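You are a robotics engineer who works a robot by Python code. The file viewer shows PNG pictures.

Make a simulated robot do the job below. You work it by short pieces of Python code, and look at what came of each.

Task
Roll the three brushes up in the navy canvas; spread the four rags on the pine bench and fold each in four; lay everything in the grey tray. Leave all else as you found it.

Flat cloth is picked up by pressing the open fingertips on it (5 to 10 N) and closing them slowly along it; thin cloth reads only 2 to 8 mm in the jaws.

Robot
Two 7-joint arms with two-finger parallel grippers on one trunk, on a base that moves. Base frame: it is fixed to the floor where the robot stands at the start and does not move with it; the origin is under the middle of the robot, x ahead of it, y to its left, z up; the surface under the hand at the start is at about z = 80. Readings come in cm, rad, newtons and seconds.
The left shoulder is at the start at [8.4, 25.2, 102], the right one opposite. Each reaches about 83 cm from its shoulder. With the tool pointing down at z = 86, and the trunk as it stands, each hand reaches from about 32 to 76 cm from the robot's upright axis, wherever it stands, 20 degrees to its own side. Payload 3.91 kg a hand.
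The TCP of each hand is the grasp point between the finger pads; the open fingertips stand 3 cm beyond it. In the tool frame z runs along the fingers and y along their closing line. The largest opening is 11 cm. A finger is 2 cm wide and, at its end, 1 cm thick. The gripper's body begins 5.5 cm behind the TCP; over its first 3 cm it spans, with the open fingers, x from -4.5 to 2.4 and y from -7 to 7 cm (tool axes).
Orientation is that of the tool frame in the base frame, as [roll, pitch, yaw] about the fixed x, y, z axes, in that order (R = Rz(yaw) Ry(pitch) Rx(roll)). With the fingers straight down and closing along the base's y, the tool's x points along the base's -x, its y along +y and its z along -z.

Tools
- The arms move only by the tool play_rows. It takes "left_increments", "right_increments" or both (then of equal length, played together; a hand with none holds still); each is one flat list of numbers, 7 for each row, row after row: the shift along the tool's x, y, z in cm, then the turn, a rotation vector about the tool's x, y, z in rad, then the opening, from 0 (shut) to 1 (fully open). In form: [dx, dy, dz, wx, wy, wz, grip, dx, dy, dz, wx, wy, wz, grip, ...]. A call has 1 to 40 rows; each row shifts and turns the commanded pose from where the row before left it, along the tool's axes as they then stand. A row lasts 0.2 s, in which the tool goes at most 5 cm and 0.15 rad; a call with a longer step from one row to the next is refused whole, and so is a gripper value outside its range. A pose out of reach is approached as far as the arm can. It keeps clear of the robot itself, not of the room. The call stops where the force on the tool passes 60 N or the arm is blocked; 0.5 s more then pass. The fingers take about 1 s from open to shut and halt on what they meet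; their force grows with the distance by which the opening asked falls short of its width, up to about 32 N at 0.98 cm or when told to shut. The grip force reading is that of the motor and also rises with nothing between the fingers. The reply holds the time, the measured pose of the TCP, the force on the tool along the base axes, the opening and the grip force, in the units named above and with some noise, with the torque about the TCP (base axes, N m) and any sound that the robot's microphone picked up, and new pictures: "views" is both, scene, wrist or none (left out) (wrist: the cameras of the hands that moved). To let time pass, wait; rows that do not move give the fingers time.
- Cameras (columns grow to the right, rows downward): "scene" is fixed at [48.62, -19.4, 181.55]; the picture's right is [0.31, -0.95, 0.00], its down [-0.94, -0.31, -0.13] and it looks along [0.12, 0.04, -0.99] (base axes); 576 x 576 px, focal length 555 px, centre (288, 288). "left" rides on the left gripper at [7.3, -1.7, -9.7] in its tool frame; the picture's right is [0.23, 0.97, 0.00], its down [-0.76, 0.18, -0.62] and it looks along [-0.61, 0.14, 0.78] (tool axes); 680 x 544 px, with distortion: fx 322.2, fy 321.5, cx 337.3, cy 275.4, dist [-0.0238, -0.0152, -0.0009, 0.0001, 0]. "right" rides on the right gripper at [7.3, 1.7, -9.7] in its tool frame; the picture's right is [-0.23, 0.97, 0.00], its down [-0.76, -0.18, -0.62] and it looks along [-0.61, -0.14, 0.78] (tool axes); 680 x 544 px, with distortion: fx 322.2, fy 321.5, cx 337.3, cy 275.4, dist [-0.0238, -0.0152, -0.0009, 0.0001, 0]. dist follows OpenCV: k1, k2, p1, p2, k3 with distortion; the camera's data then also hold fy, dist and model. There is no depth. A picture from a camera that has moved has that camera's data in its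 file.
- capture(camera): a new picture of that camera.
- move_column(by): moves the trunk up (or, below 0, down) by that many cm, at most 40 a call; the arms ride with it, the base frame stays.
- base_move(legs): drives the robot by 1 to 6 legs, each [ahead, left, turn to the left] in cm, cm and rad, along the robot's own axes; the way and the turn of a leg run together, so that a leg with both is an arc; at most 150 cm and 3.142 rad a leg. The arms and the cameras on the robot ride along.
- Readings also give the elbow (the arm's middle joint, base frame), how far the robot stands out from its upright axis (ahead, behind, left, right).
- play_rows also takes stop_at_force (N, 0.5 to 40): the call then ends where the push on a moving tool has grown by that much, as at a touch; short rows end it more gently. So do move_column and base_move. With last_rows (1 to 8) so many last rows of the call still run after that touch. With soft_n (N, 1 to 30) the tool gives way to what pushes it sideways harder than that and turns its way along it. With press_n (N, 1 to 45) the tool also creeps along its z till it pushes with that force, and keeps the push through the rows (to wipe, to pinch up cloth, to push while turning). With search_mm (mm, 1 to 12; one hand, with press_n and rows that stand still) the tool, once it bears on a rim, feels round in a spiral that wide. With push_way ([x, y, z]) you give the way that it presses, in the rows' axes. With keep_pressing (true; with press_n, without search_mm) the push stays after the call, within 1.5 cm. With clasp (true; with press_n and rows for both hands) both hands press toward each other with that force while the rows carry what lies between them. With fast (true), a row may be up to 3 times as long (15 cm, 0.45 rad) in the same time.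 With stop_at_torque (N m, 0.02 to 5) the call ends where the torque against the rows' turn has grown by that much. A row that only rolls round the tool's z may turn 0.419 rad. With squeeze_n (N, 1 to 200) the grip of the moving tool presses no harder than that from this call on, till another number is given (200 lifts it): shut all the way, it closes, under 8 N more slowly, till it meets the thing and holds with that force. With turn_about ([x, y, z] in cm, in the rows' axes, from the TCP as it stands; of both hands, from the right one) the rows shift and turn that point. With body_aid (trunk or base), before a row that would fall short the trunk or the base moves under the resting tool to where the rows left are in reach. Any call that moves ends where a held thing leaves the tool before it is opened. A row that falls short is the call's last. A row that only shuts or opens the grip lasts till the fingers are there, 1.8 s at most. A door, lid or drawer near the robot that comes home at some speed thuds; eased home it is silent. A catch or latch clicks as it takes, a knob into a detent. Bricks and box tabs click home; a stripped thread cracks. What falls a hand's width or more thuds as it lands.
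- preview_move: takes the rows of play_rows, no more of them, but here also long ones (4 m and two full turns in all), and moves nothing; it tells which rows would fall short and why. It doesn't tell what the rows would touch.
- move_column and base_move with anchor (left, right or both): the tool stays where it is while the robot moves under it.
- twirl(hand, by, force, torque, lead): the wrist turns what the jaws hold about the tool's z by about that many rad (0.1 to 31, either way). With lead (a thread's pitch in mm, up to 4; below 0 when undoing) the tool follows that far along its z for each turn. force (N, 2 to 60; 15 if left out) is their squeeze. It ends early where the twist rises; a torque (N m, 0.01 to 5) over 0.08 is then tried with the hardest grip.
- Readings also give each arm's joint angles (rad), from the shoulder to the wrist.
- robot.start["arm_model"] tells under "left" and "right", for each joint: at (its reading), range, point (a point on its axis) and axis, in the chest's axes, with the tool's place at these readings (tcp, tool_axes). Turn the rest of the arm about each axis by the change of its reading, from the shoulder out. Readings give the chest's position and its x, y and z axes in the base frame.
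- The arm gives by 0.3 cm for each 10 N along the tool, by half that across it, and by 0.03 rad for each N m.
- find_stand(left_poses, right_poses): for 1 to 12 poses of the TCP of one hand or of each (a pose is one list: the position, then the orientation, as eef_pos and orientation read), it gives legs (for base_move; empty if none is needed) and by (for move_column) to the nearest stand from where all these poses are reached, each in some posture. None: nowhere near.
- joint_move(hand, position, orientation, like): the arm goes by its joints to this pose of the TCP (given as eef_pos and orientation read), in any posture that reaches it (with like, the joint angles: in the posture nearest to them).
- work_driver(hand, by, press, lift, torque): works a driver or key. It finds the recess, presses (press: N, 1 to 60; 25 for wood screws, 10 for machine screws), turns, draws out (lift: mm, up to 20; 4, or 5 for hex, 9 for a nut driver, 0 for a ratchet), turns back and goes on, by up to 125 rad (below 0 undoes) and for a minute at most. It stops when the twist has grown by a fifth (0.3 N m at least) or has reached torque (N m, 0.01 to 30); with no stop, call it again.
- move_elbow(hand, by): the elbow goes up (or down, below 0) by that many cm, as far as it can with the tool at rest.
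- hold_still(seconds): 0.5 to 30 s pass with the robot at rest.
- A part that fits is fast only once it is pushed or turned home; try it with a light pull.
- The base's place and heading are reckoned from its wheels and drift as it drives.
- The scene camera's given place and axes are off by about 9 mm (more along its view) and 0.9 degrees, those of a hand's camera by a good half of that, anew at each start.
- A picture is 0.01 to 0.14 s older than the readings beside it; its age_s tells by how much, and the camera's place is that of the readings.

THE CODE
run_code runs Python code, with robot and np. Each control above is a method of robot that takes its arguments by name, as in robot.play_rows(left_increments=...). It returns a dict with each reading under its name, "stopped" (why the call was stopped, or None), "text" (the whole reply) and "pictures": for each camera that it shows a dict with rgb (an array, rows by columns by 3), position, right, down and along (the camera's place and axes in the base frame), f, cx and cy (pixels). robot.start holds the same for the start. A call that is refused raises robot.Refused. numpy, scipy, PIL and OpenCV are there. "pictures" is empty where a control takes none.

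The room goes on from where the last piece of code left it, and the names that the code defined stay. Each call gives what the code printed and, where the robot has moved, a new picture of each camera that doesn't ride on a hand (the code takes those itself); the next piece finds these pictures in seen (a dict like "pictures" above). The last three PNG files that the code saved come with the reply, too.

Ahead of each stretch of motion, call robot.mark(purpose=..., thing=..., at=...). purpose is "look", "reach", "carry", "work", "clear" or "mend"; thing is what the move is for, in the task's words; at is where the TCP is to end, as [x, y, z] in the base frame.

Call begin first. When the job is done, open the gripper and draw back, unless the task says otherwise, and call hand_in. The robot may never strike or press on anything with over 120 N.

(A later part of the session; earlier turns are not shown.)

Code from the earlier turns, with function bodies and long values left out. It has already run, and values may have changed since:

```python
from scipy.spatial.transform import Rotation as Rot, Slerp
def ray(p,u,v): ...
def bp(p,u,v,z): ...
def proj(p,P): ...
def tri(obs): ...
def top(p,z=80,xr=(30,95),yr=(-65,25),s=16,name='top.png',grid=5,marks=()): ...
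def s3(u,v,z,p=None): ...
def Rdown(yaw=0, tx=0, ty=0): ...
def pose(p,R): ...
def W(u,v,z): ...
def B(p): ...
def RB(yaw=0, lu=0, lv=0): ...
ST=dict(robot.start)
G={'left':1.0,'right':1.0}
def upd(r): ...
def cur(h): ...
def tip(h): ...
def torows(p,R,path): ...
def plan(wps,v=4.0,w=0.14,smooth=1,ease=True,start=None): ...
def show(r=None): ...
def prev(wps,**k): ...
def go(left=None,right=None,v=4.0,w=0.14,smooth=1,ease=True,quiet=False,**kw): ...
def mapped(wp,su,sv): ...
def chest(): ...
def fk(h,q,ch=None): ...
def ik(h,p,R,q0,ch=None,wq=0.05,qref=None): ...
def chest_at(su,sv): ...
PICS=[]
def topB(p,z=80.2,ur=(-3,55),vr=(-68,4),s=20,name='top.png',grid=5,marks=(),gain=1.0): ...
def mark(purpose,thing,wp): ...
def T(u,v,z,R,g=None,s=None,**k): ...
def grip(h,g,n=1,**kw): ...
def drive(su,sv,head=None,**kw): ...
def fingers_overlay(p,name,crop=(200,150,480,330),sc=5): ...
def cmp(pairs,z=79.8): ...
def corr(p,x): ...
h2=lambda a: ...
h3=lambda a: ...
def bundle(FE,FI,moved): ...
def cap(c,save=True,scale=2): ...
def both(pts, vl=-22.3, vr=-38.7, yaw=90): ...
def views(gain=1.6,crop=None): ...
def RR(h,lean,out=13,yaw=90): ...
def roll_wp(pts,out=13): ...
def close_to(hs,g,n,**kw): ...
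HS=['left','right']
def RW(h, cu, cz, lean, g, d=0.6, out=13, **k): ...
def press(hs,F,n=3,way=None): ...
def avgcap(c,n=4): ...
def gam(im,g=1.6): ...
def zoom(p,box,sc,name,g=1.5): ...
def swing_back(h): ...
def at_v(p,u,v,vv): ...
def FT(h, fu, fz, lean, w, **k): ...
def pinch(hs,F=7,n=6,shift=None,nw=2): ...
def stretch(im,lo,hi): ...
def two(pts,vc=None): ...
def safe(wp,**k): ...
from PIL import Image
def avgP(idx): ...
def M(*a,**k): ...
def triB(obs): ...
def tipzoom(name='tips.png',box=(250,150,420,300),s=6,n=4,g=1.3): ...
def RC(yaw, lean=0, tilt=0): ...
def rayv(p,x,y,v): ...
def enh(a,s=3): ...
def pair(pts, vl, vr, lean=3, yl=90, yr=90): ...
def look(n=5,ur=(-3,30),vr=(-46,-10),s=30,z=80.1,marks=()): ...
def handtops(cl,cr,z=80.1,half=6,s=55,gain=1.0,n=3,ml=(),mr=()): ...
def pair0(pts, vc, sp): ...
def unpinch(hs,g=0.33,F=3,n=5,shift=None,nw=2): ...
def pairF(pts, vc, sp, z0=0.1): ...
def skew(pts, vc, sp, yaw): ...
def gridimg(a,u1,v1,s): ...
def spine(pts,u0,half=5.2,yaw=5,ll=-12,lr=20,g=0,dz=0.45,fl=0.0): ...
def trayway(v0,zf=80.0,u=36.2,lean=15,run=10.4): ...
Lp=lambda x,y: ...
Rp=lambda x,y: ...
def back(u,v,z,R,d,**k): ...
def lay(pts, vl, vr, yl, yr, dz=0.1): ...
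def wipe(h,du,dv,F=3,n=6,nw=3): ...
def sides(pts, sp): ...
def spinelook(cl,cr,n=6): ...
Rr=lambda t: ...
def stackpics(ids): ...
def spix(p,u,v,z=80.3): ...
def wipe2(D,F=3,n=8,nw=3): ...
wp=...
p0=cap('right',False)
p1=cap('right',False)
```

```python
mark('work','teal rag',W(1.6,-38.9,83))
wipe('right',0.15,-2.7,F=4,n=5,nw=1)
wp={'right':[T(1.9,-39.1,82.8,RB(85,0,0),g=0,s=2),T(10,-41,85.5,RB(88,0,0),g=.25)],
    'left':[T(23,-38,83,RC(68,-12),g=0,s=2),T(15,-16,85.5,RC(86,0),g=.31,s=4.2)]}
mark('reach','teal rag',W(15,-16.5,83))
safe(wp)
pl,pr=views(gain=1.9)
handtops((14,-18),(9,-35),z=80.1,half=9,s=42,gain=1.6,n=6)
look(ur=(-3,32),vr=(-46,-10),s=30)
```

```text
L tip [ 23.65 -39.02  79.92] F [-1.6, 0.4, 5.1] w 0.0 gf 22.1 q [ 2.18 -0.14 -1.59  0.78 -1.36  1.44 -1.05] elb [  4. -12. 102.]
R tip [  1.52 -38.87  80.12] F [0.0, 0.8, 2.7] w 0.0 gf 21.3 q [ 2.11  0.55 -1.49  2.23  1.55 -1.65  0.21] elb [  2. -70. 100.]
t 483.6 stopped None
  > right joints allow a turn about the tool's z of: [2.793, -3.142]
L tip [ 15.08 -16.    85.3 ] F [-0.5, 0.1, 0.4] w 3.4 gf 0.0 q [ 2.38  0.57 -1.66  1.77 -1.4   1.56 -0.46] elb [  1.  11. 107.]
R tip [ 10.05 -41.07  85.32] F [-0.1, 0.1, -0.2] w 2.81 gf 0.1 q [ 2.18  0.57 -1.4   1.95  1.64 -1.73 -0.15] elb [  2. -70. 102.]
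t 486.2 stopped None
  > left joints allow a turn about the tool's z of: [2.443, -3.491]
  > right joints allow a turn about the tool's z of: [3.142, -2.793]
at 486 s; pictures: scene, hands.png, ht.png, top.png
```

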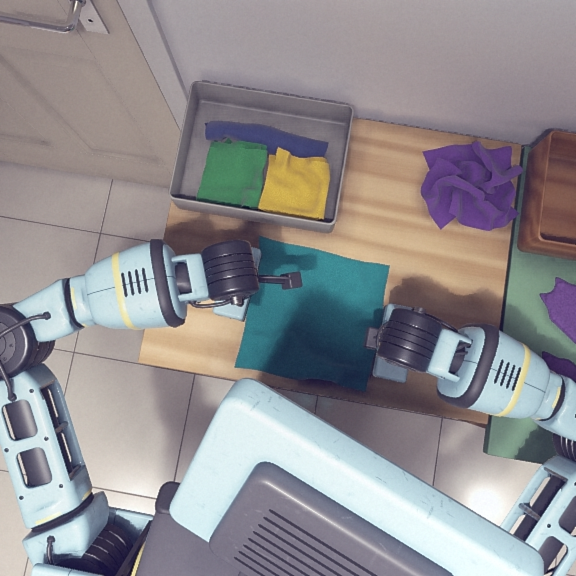

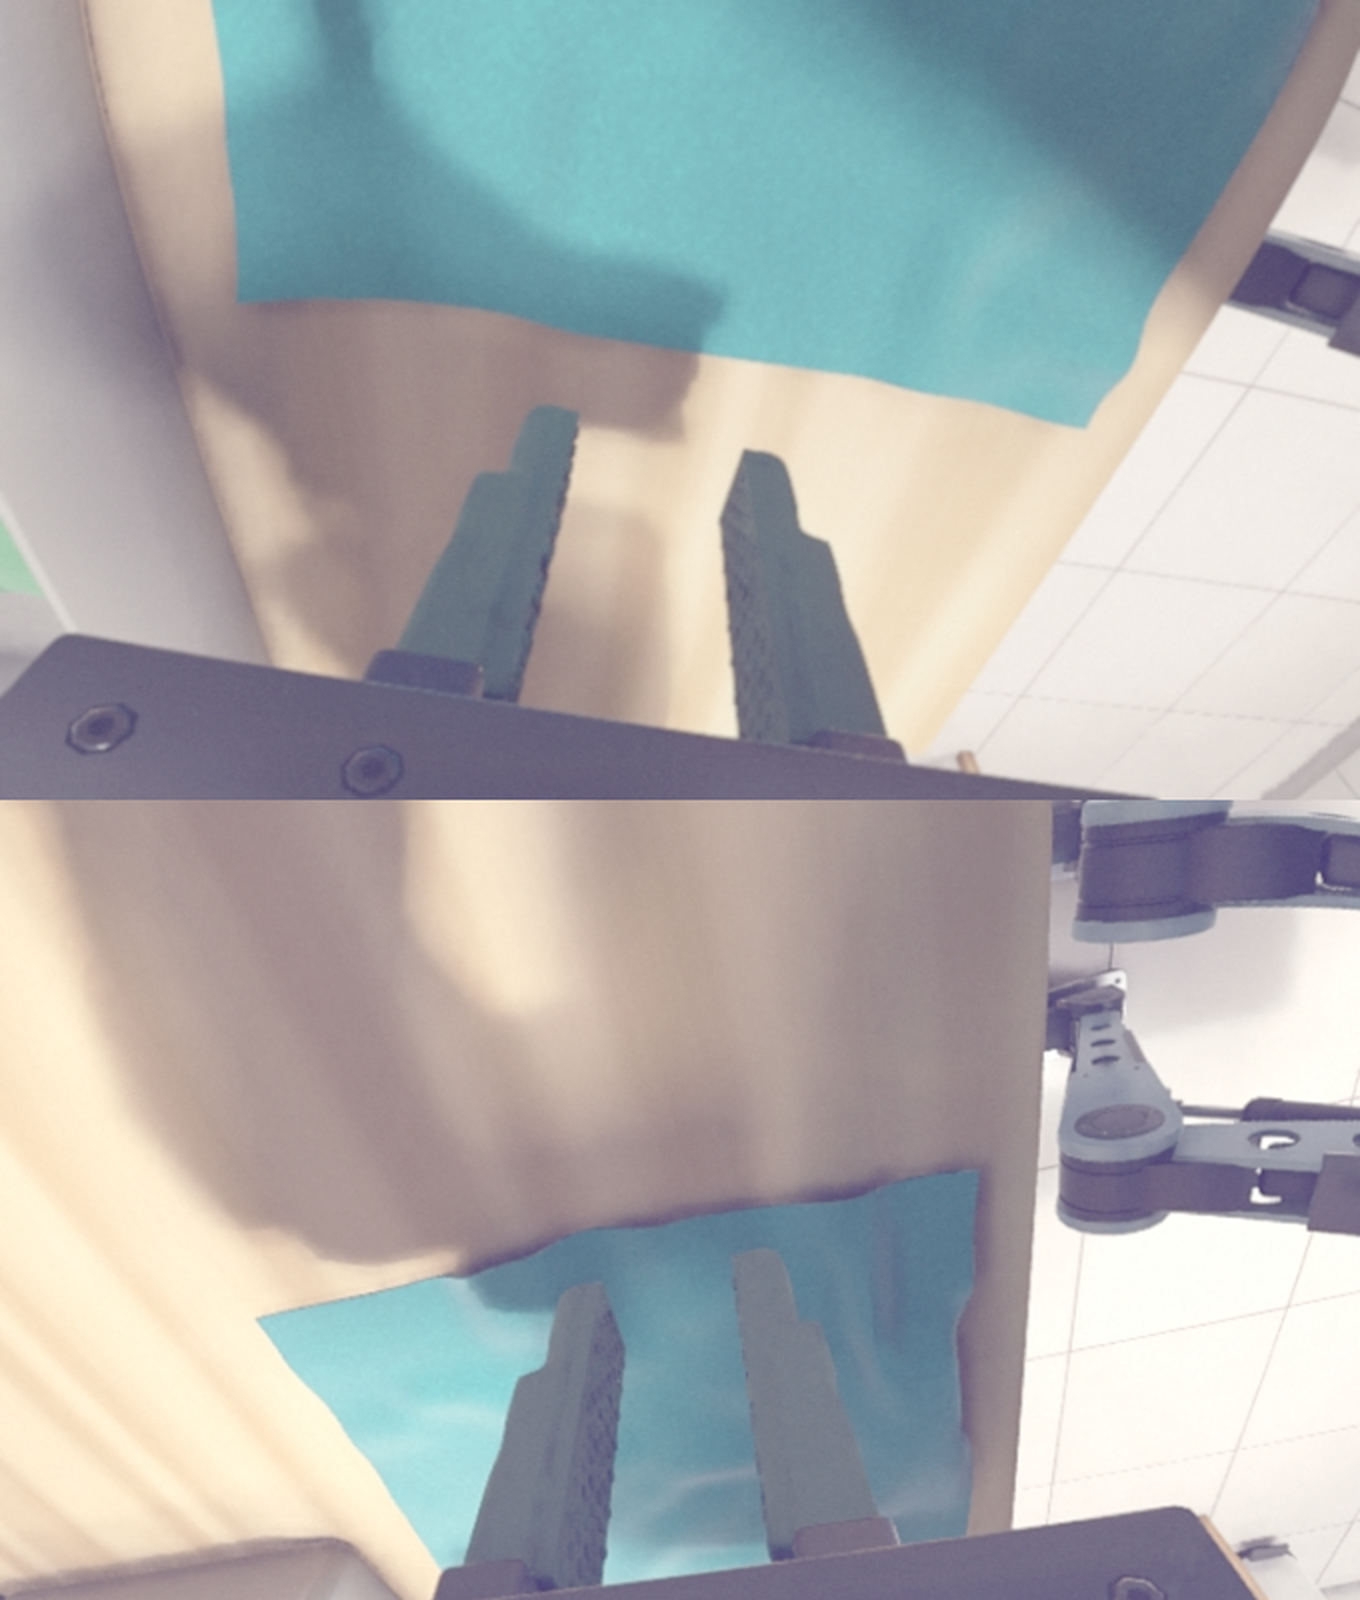

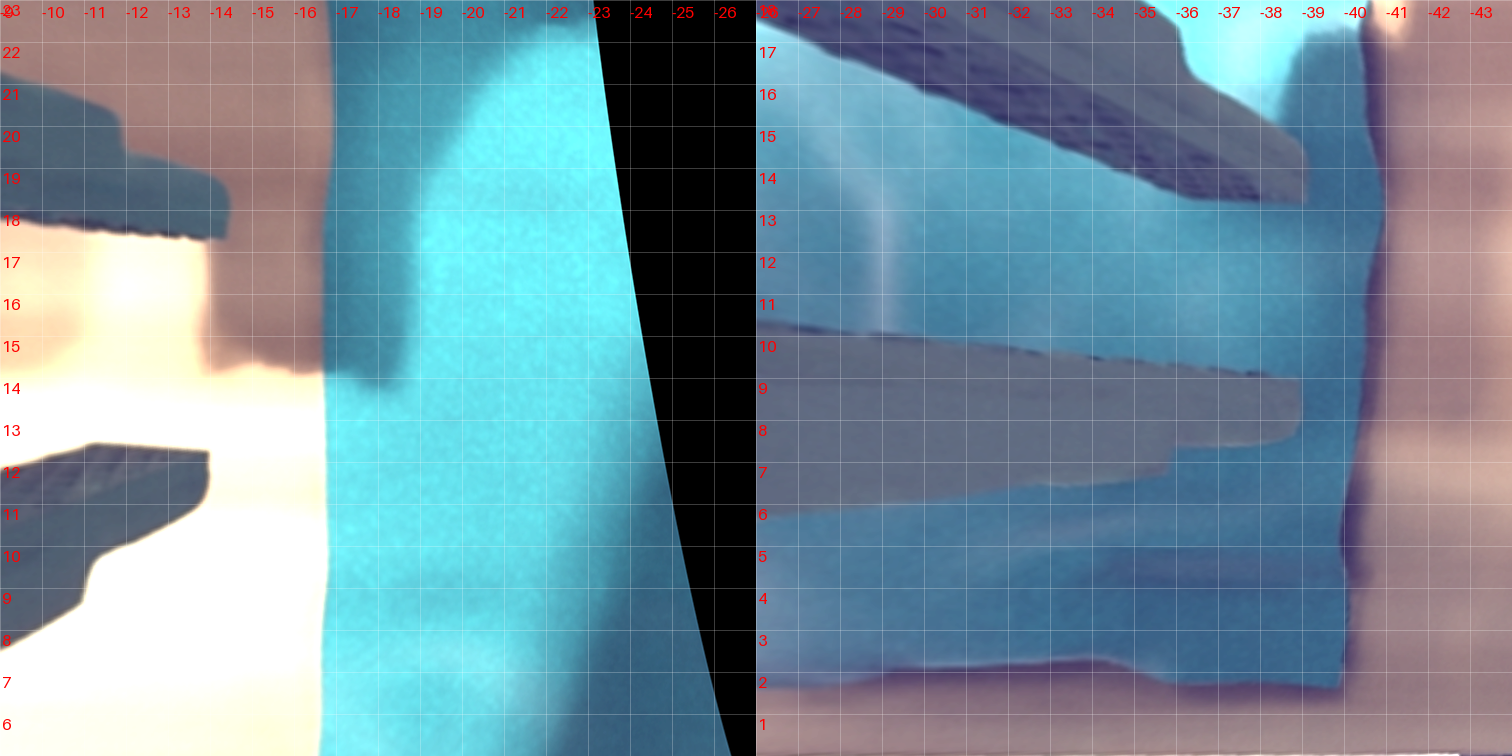

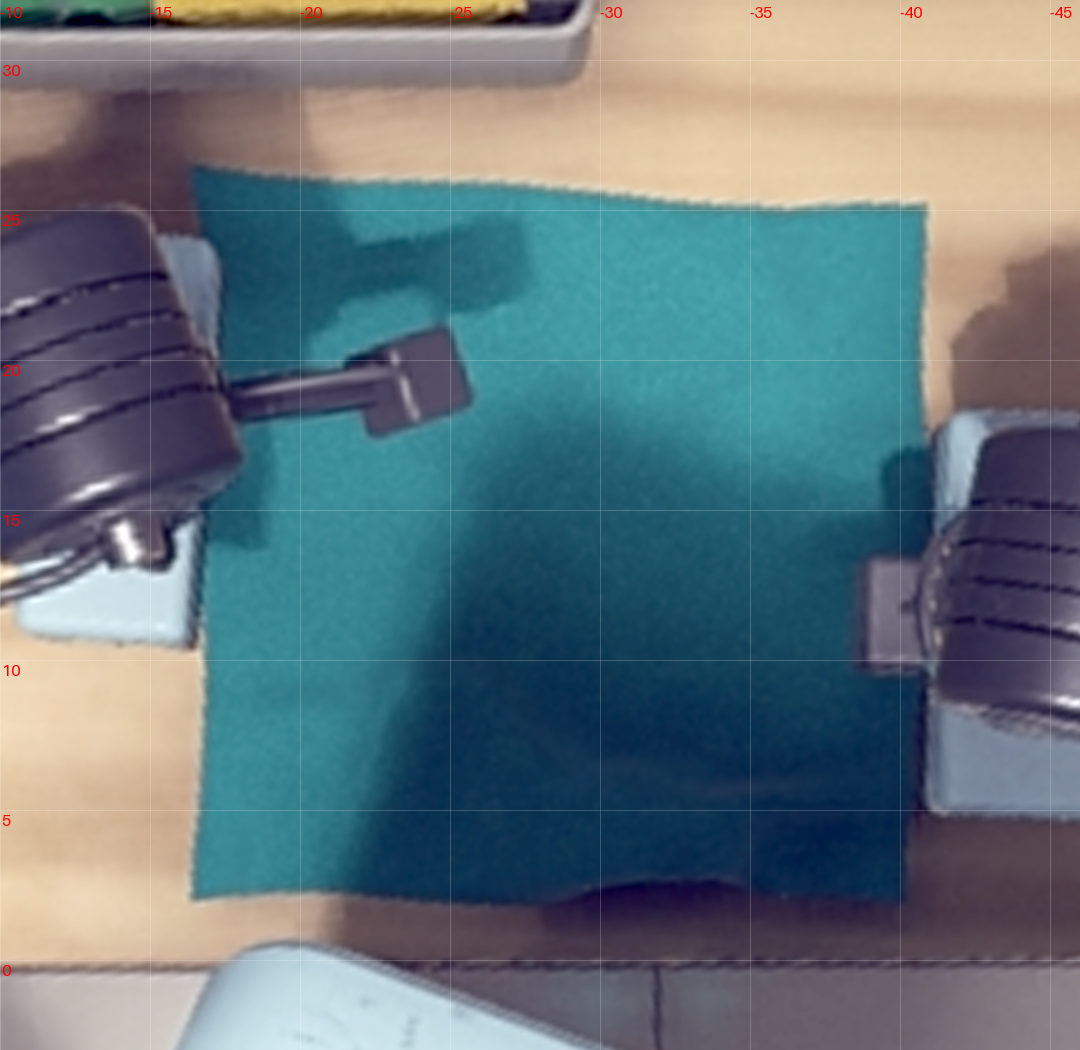

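```python
import linecache
ks=[k for k in linecache.cache if k.startswith('code')]
ks.sort(key=lambda k:int(k[4:]))
print(len(ks),ks[-3:])
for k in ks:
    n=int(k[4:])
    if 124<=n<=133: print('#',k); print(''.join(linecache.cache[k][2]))
```

```text
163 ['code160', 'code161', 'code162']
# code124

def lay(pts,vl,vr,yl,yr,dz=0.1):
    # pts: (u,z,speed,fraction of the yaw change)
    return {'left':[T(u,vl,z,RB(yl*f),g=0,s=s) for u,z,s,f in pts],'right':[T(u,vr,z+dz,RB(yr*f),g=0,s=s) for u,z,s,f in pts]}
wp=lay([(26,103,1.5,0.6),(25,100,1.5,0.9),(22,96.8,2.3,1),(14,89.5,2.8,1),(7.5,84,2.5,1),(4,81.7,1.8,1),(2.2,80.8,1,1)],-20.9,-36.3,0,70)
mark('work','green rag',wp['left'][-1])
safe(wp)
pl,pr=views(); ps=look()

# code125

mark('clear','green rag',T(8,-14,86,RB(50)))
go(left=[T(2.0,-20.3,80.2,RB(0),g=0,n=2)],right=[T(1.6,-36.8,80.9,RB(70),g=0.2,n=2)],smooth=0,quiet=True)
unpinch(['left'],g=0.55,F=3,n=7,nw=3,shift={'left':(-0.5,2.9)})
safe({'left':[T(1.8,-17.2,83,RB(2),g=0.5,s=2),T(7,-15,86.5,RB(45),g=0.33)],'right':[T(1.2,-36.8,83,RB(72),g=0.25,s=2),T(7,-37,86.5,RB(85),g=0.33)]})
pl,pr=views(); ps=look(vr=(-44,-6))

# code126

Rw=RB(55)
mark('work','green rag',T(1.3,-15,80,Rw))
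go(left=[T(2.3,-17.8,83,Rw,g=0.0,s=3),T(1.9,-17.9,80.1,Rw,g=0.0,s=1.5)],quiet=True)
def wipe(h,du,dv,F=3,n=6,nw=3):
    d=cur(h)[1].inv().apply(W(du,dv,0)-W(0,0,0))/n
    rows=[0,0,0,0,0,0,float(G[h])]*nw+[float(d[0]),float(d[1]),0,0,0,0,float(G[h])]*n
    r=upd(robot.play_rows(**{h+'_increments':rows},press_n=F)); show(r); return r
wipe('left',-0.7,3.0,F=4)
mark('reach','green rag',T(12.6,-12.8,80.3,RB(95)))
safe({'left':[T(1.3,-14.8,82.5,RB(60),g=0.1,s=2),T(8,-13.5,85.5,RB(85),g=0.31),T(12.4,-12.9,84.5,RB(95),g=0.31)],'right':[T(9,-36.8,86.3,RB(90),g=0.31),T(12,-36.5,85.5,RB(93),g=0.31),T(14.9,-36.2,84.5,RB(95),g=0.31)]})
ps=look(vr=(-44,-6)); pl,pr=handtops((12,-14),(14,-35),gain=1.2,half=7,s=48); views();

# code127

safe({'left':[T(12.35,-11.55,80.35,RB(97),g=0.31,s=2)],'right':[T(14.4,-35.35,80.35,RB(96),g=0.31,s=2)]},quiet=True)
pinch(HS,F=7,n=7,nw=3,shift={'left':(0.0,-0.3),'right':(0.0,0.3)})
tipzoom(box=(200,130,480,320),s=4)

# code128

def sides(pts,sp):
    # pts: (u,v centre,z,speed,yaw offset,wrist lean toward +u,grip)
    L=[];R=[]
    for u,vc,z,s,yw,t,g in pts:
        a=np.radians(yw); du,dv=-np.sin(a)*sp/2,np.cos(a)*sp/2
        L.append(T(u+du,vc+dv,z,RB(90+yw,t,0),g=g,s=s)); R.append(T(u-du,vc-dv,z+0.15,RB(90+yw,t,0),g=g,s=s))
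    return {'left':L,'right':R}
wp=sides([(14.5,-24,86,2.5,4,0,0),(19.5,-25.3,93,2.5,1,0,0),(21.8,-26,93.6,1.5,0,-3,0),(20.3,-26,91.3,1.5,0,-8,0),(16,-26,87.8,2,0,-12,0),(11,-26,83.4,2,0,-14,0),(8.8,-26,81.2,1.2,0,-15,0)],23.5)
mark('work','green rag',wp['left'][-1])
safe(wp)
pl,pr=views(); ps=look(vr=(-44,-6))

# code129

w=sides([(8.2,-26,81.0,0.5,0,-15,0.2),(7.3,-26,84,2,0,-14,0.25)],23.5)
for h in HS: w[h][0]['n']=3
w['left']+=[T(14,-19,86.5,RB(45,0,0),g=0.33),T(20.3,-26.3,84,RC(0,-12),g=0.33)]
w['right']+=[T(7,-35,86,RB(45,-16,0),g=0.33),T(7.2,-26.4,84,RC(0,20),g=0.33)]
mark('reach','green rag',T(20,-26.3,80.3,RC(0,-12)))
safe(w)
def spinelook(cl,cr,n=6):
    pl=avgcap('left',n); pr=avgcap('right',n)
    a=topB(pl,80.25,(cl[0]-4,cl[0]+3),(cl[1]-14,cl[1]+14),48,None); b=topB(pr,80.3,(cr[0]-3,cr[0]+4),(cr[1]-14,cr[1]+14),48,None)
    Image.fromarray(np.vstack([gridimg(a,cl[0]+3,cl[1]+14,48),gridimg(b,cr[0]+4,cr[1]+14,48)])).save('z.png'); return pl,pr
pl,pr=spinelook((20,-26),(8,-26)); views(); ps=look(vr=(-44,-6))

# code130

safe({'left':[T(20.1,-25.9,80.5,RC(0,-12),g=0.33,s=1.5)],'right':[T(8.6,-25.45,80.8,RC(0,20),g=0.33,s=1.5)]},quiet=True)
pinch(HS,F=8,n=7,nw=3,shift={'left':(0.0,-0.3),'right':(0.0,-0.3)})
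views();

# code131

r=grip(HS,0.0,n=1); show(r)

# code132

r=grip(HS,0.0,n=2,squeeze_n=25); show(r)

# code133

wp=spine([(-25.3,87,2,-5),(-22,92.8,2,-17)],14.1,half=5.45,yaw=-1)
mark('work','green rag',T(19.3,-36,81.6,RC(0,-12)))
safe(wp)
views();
at 486 s; pictures: none, as the robot has not moved
```

```python
mark('reach','teal rag',T(14.95,-16.95,80.35,RB(89)))
safe({'left':[T(14.95,-16.9,82,RB(89),g=0.31,s=2.2),T(14.95,-16.95,80.35,RB(89),g=0.31,s=1.7)],'right':[T(13.8,-40.6,82.6,RB(88),g=0.31,s=2.5),T(13.95,-40.5,80.45,RB(88),g=0.31,s=1.7)]},quiet=True)
pinch(HS,F=7,n=7,nw=3,shift={'left':(0.0,-0.3),'right':(0.0,0.3)})
tipzoom(box=(200,130,480,320),s=4)
```

```text
L tip [ 14.93 -17.2   79.83] F [-0.1, 1.7, 6.2] w 0.24 gf 20.1 q [ 2.29  0.55 -1.7   1.78 -1.5   1.47 -0.37] elb [  1.  11. 104.]
R tip [ 14.01 -40.22  80.07] F [-0.2, -1.6, 8.0] w 0.26 gf 11.6 q [ 2.11  0.52 -1.47  1.8   1.52 -1.65 -0.25] elb [  2. -69. 100.]
t 495.8 stopped None
  > left joints allow a turn about the tool's z of: [2.618, -3.316]
  > right joints allow a turn about the tool's z of: [3.316, -2.618]
at 496 s; pictures: scene, tips.png
```

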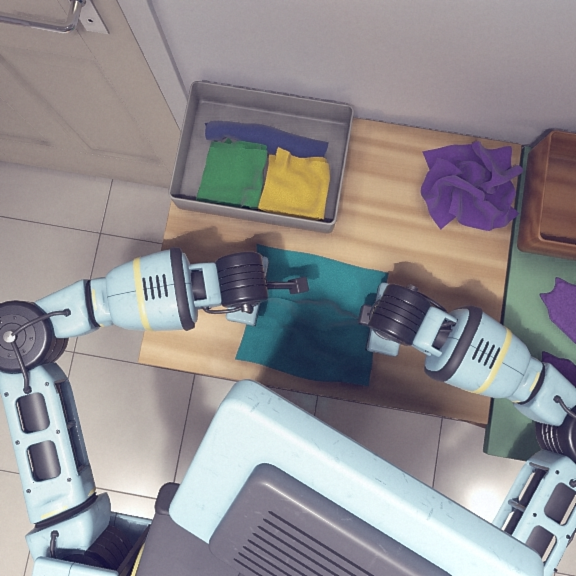

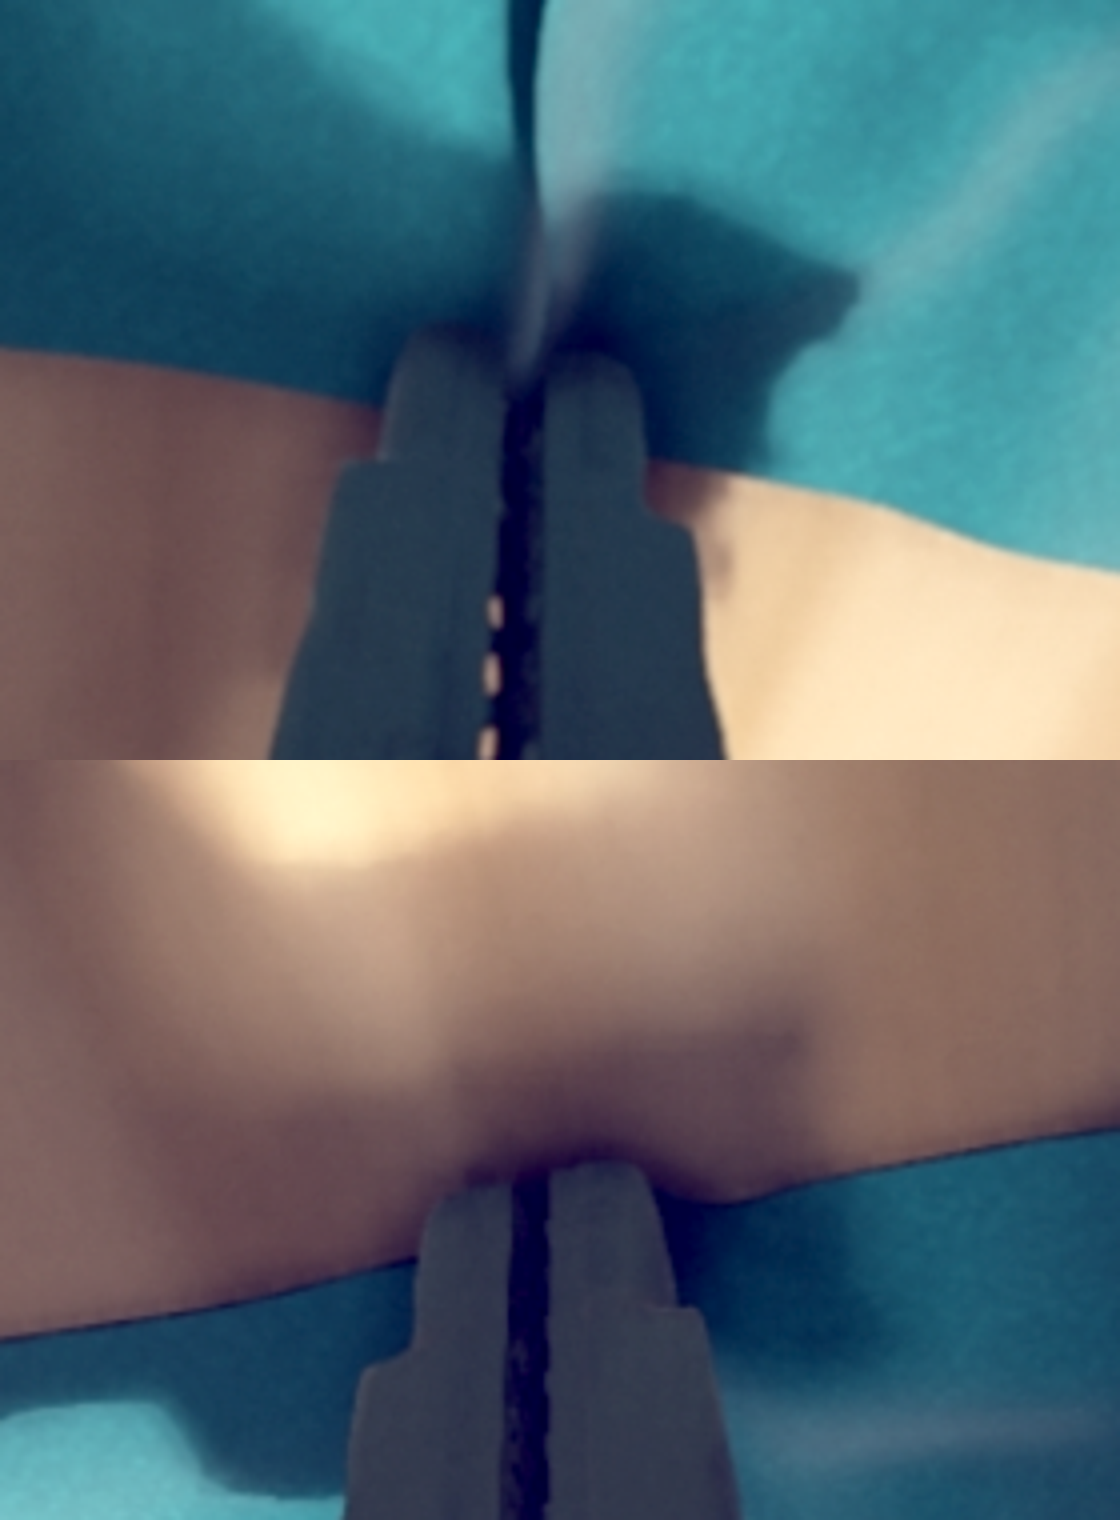

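```python
wp=sides([(15,-28.2,86,2.5,-1.5,0,0),(19.5,-26.6,93,2.5,-0.5,0,0),(21.8,-26,93.6,1.5,0,-3,0),(20.3,-26,91.3,1.5,0,-8,0),(16,-26,87.8,2,0,-12,0),(11,-26,83.4,2,0,-14,0),(8.8,-26,81.2,1.2,0,-15,0)],23.2)
mark('work','teal rag',wp['left'][-1])
safe(wp,squeeze_n=25)
pl,pr=views(); ps=look(vr=(-44,-6))
```

```text
L tip [  8.75 -14.45  80.94] F [-0.5, 0.4, 0.4] w 0.24 gf 19.5 q [ 2.35  0.73 -1.73  2.25 -1.76  1.44 -0.04] elb [ -2.  16. 106.]
R tip [  8.82 -37.62  81.07] F [0.1, 0.0, 0.2] w 0.23 gf 32.0 q [ 2.2   0.52 -1.57  2.15  1.34 -1.59  0.07] elb [  2. -69. 102.]
t 500.9 stopped None
  > left joints allow a turn about the tool's z of: [2.967, -3.142]
  > right joints allow a turn about the tool's z of: [2.967, -3.142]
at 501 s; pictures: scene, hands.png, top.png
```

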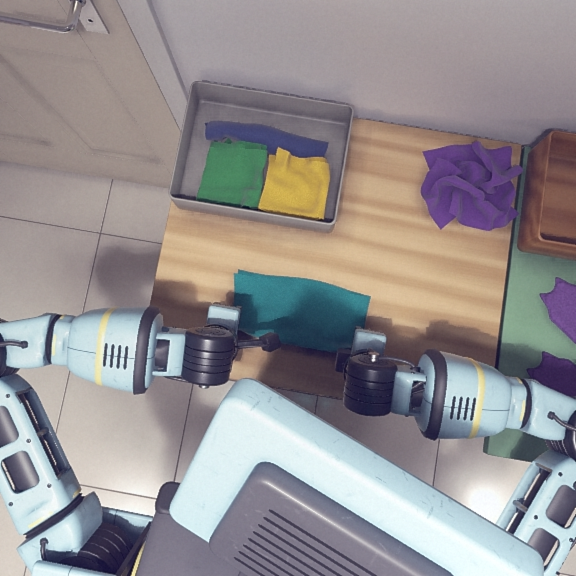

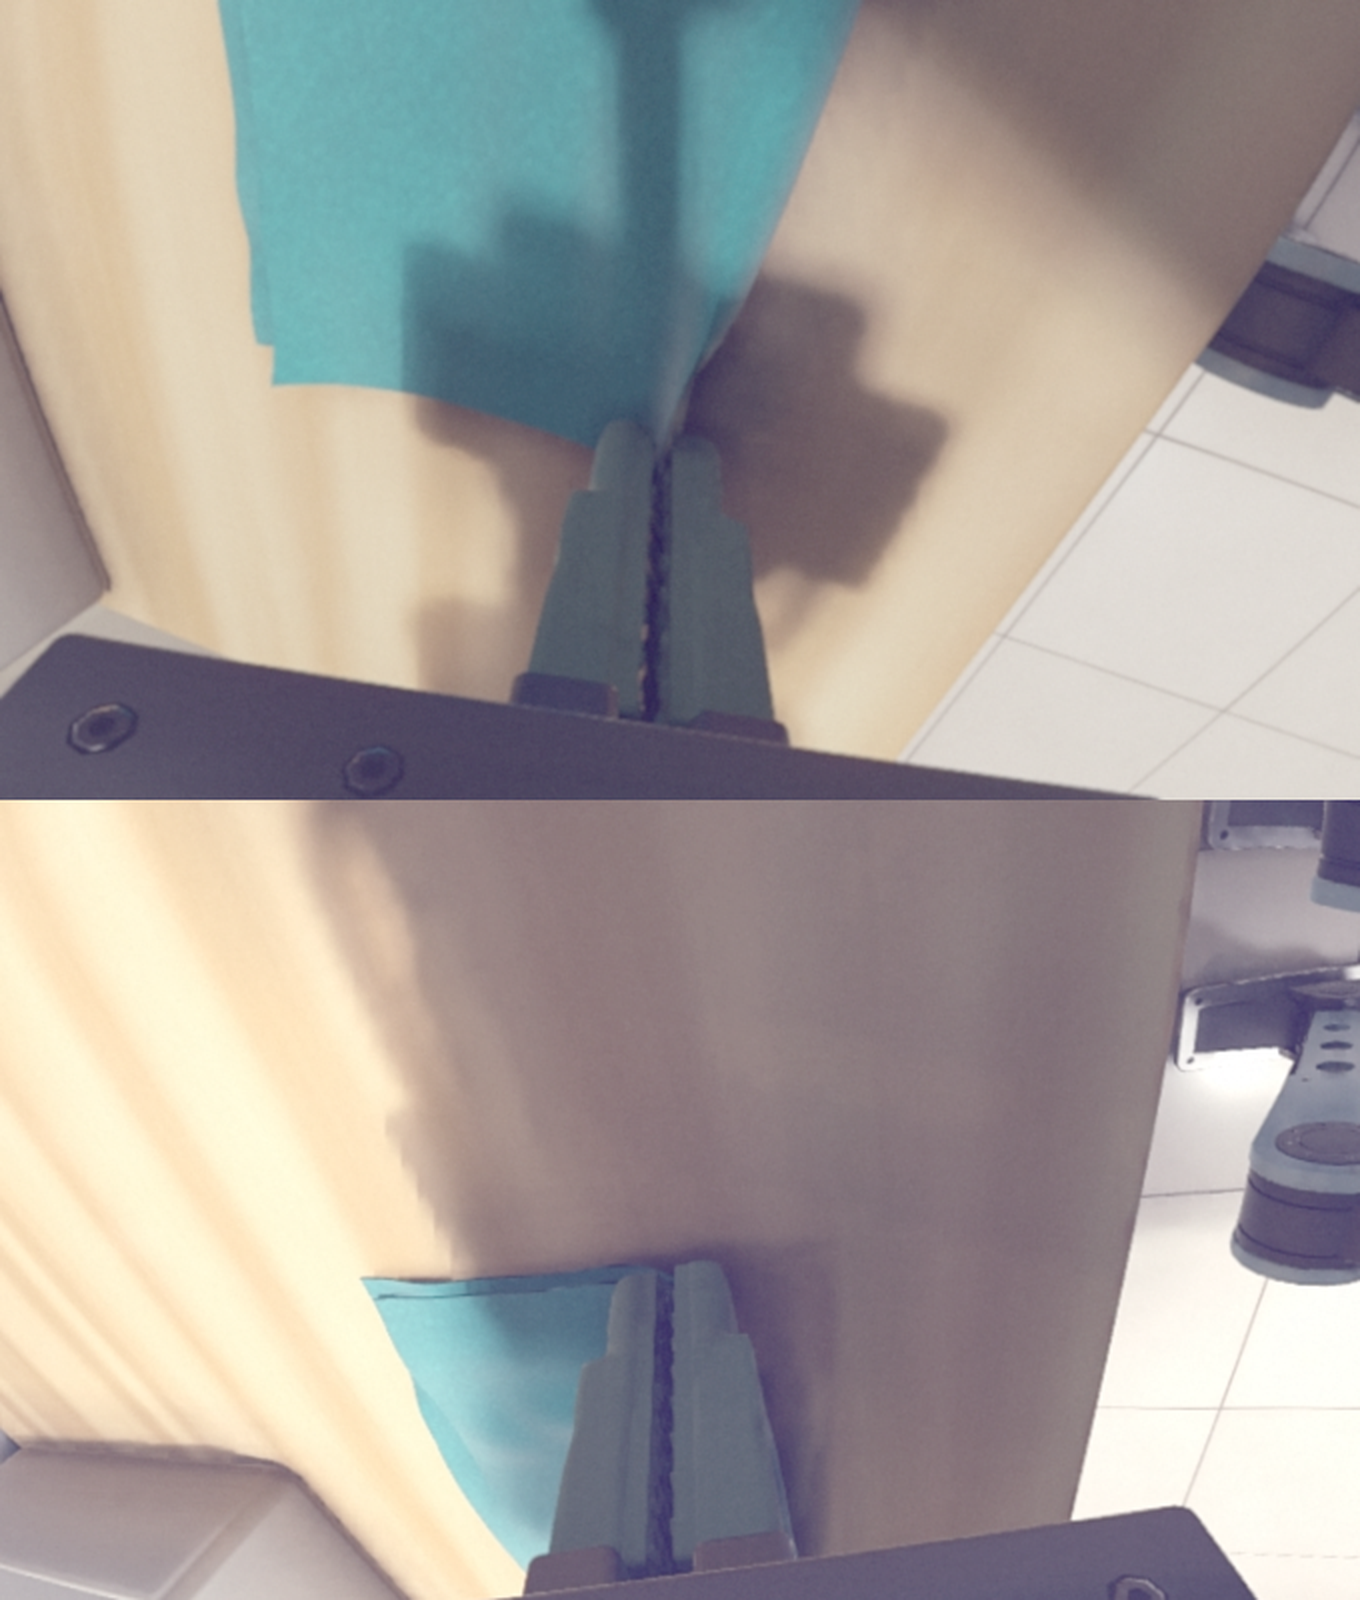

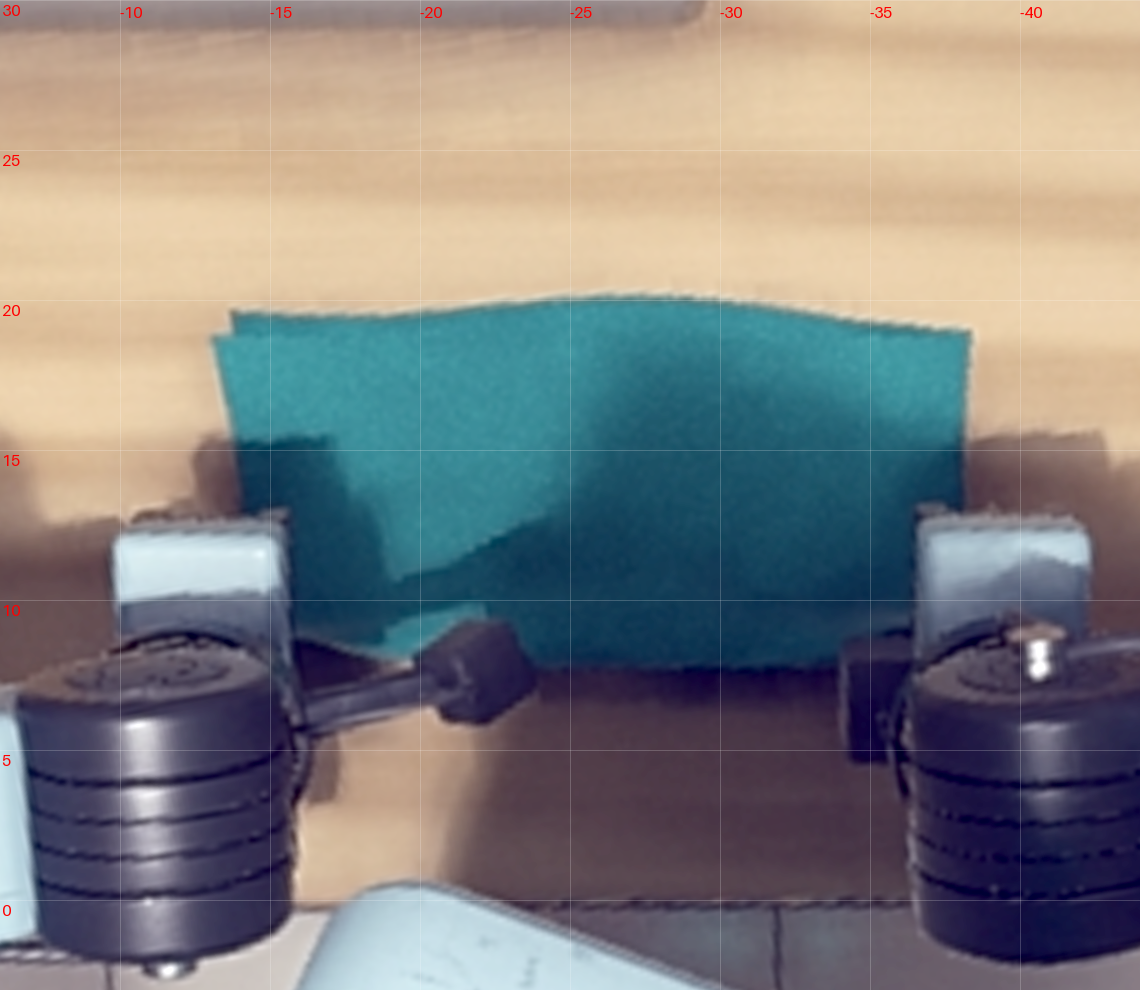

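```python
w=sides([(8.2,-26,81.0,0.5,0,-15,0.2),(7.3,-26,84,2,0,-14,0.25)],23.2)
for h in HS: w[h][0]['n']=3
w['left']+=[T(14,-19,86.5,RB(45,0,0),g=0.33),T(20.0,-25.9,84,RC(0,-12),g=0.33)]
w['right']+=[T(7,-35,86,RB(45,-16,0),g=0.33),T(7.2,-26.0,84,RC(0,20),g=0.33)]
mark('reach','teal rag',T(19.8,-25.5,80.3,RC(0,-12)))
safe(w)
pl,pr=spinelook((20,-26),(8,-26)); views(); ps=look(vr=(-44,-6))
```

```text
L tip [ 20.   -25.82  84.15] F [-0.3, 0.1, 0.7] w 3.69 gf 0.0 q [ 2.26  0.16 -1.58  1.15 -1.32  1.72 -2.14] elb [  5.  -2. 104.]
R tip [  7.17 -26.03  84.01] F [-0.1, 0.0, 0.0] w 3.66 gf 0.0 q [ 2.2   0.14 -1.5   1.99  1.28 -1.72  1.82] elb [  5. -56. 103.]
t 505.2 stopped None
  > left joints allow a turn about the tool's z of: [0.873, -5.411]
  > right joints allow a turn about the tool's z of: [1.222, -4.887]
at 505 s; pictures: scene, z.png, hands.png, top.png
```

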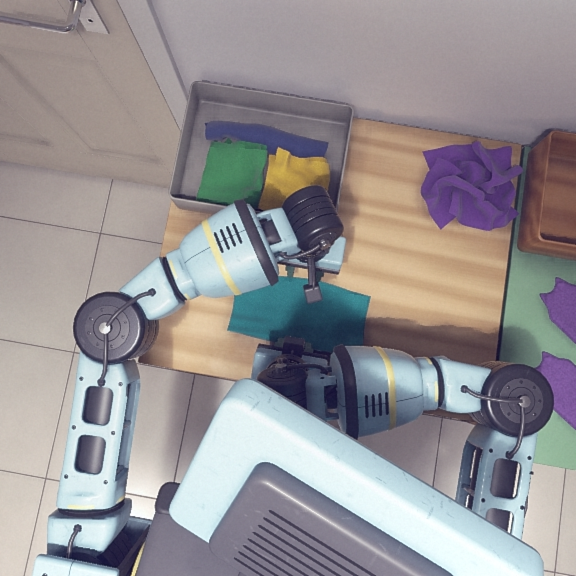

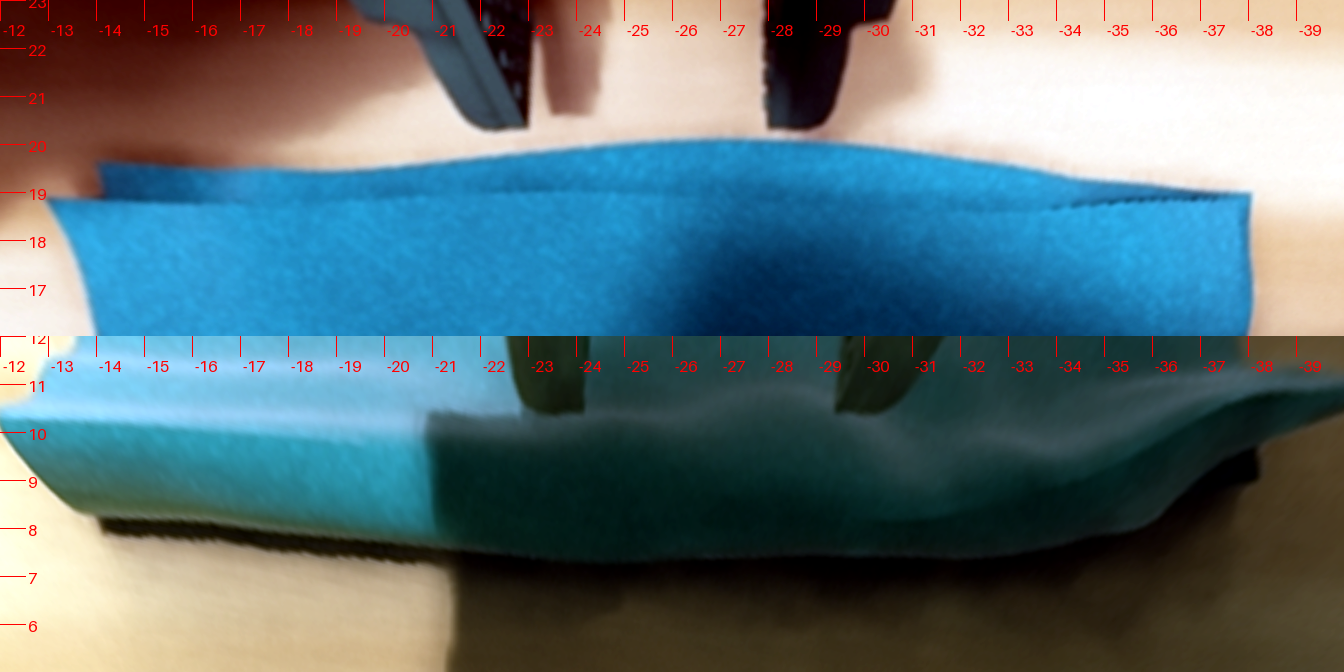

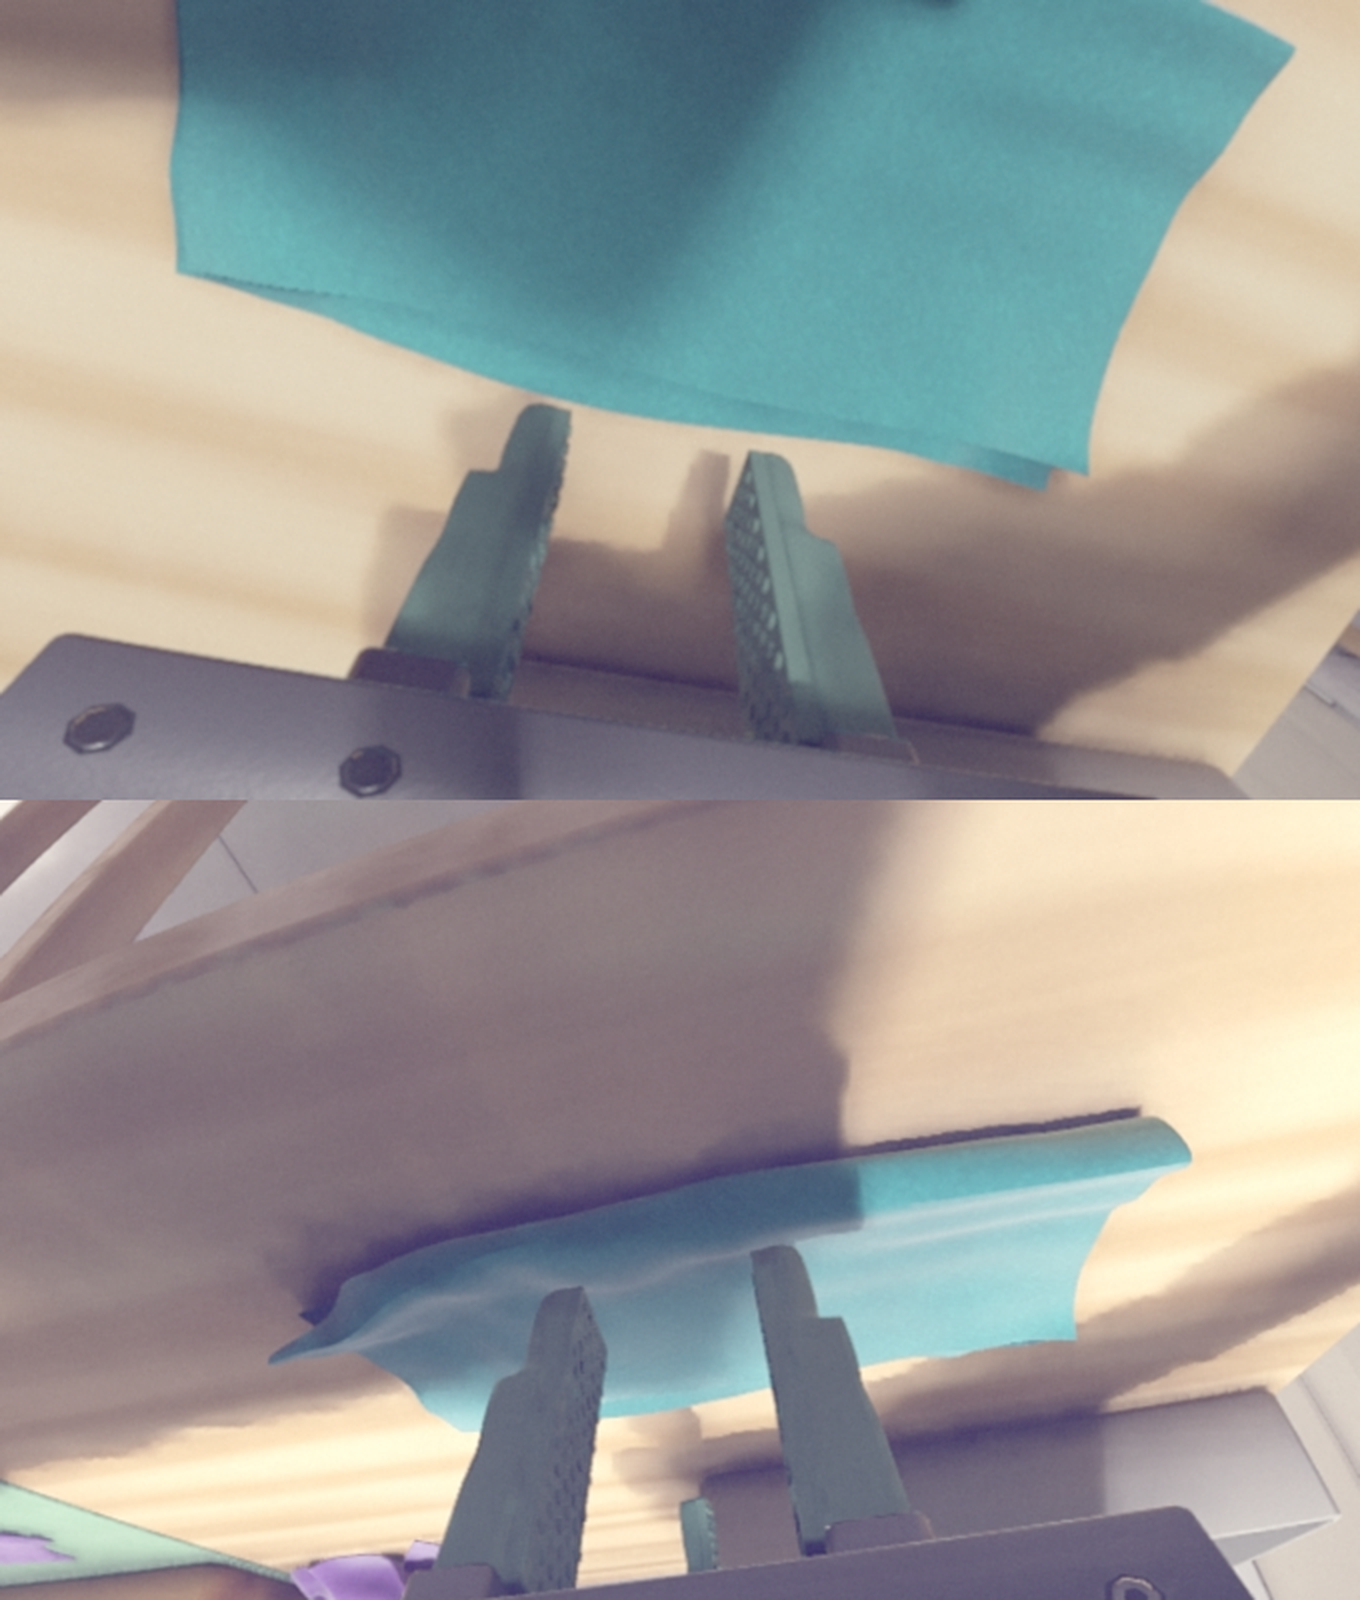

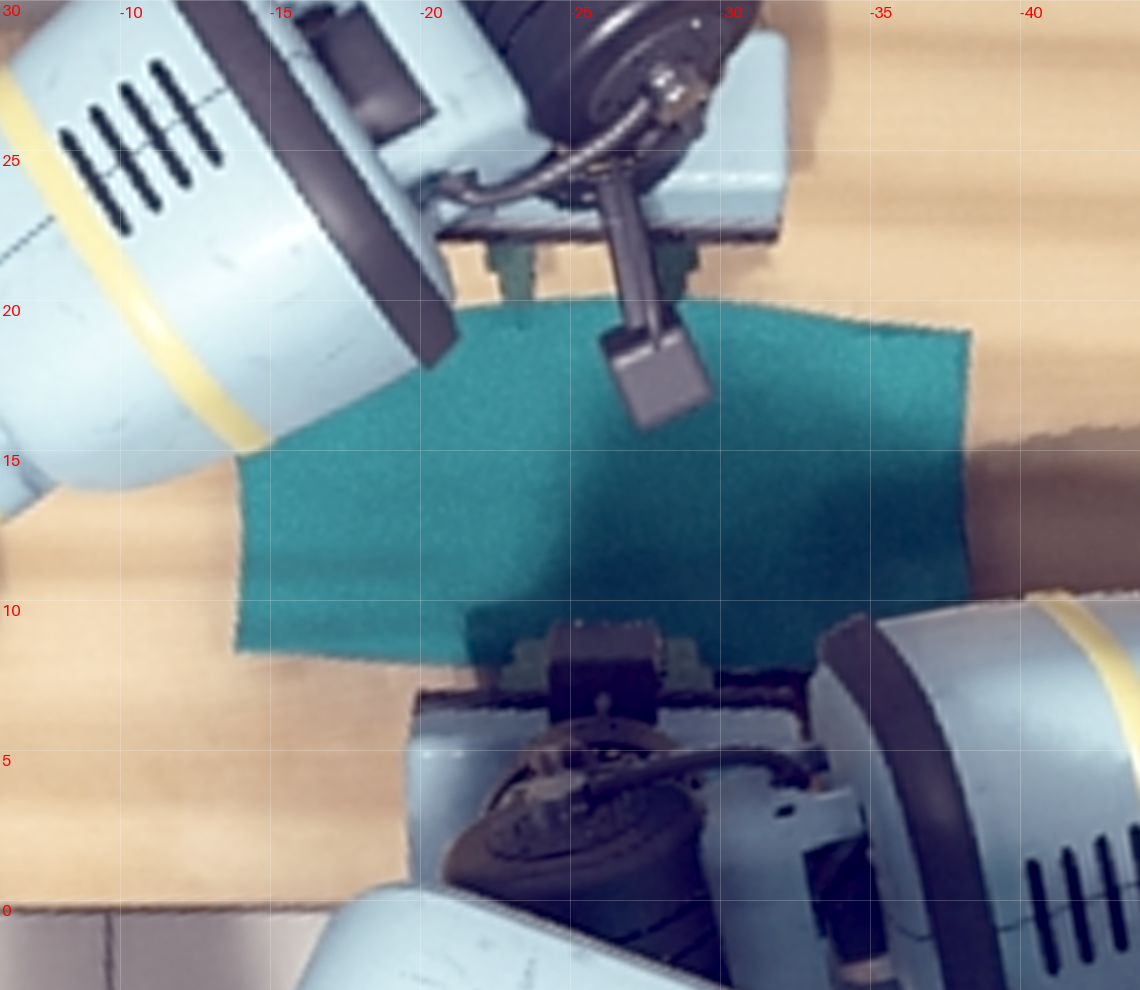

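```python
def tipof(p,h):
    st=p['st']; R=Rot.from_euler('xyz',st[h+'_orientation']) if h+'_orientation' in st else None
    return B(np.array(st[h+'_eef_pos'])+R.apply([0,0,3]))
print([k for k in ST if k.startswith('left')])
idx=[i for i,p in enumerate(PICS) if p['cam']=='left' and np.linalg.norm(tipof(p,'left')-[20.3,-26.3,84])<0.4 and i<660]
idr=[i for i,p in enumerate(PICS) if p['cam']=='right' and np.linalg.norm(tipof(p,'left')-[20.3,-26.3,84])<0.4 and i<660]
print(idx,idr)
a=topB(stackpics(idx[-6:]),80.25,(16,23),(-40,-12),48,None); b=topB(stackpics(idr[-6:]),80.3,(5,12),(-40,-12),48,None)
Image.fromarray(np.vstack([gridimg(a,23,-12,48),gridimg(b,12,-12,48)])).save('z.png')
```

```text
['left_eef_pos', 'left_orientation', 'left_ft_force', 'left_wrist_torque', 'left_grip_width', 'left_grip_force', 'left_joint angles', 'left_elbow', "left joints allow a turn about the tool's z of", 'left_mean force', 'left hand out of reach, approached as far as the arm can']
[596, 597, 598, 599, 600, 601, 608] [602, 603, 604, 605, 606, 607, 609]
at 505 s; pictures: z.png
```

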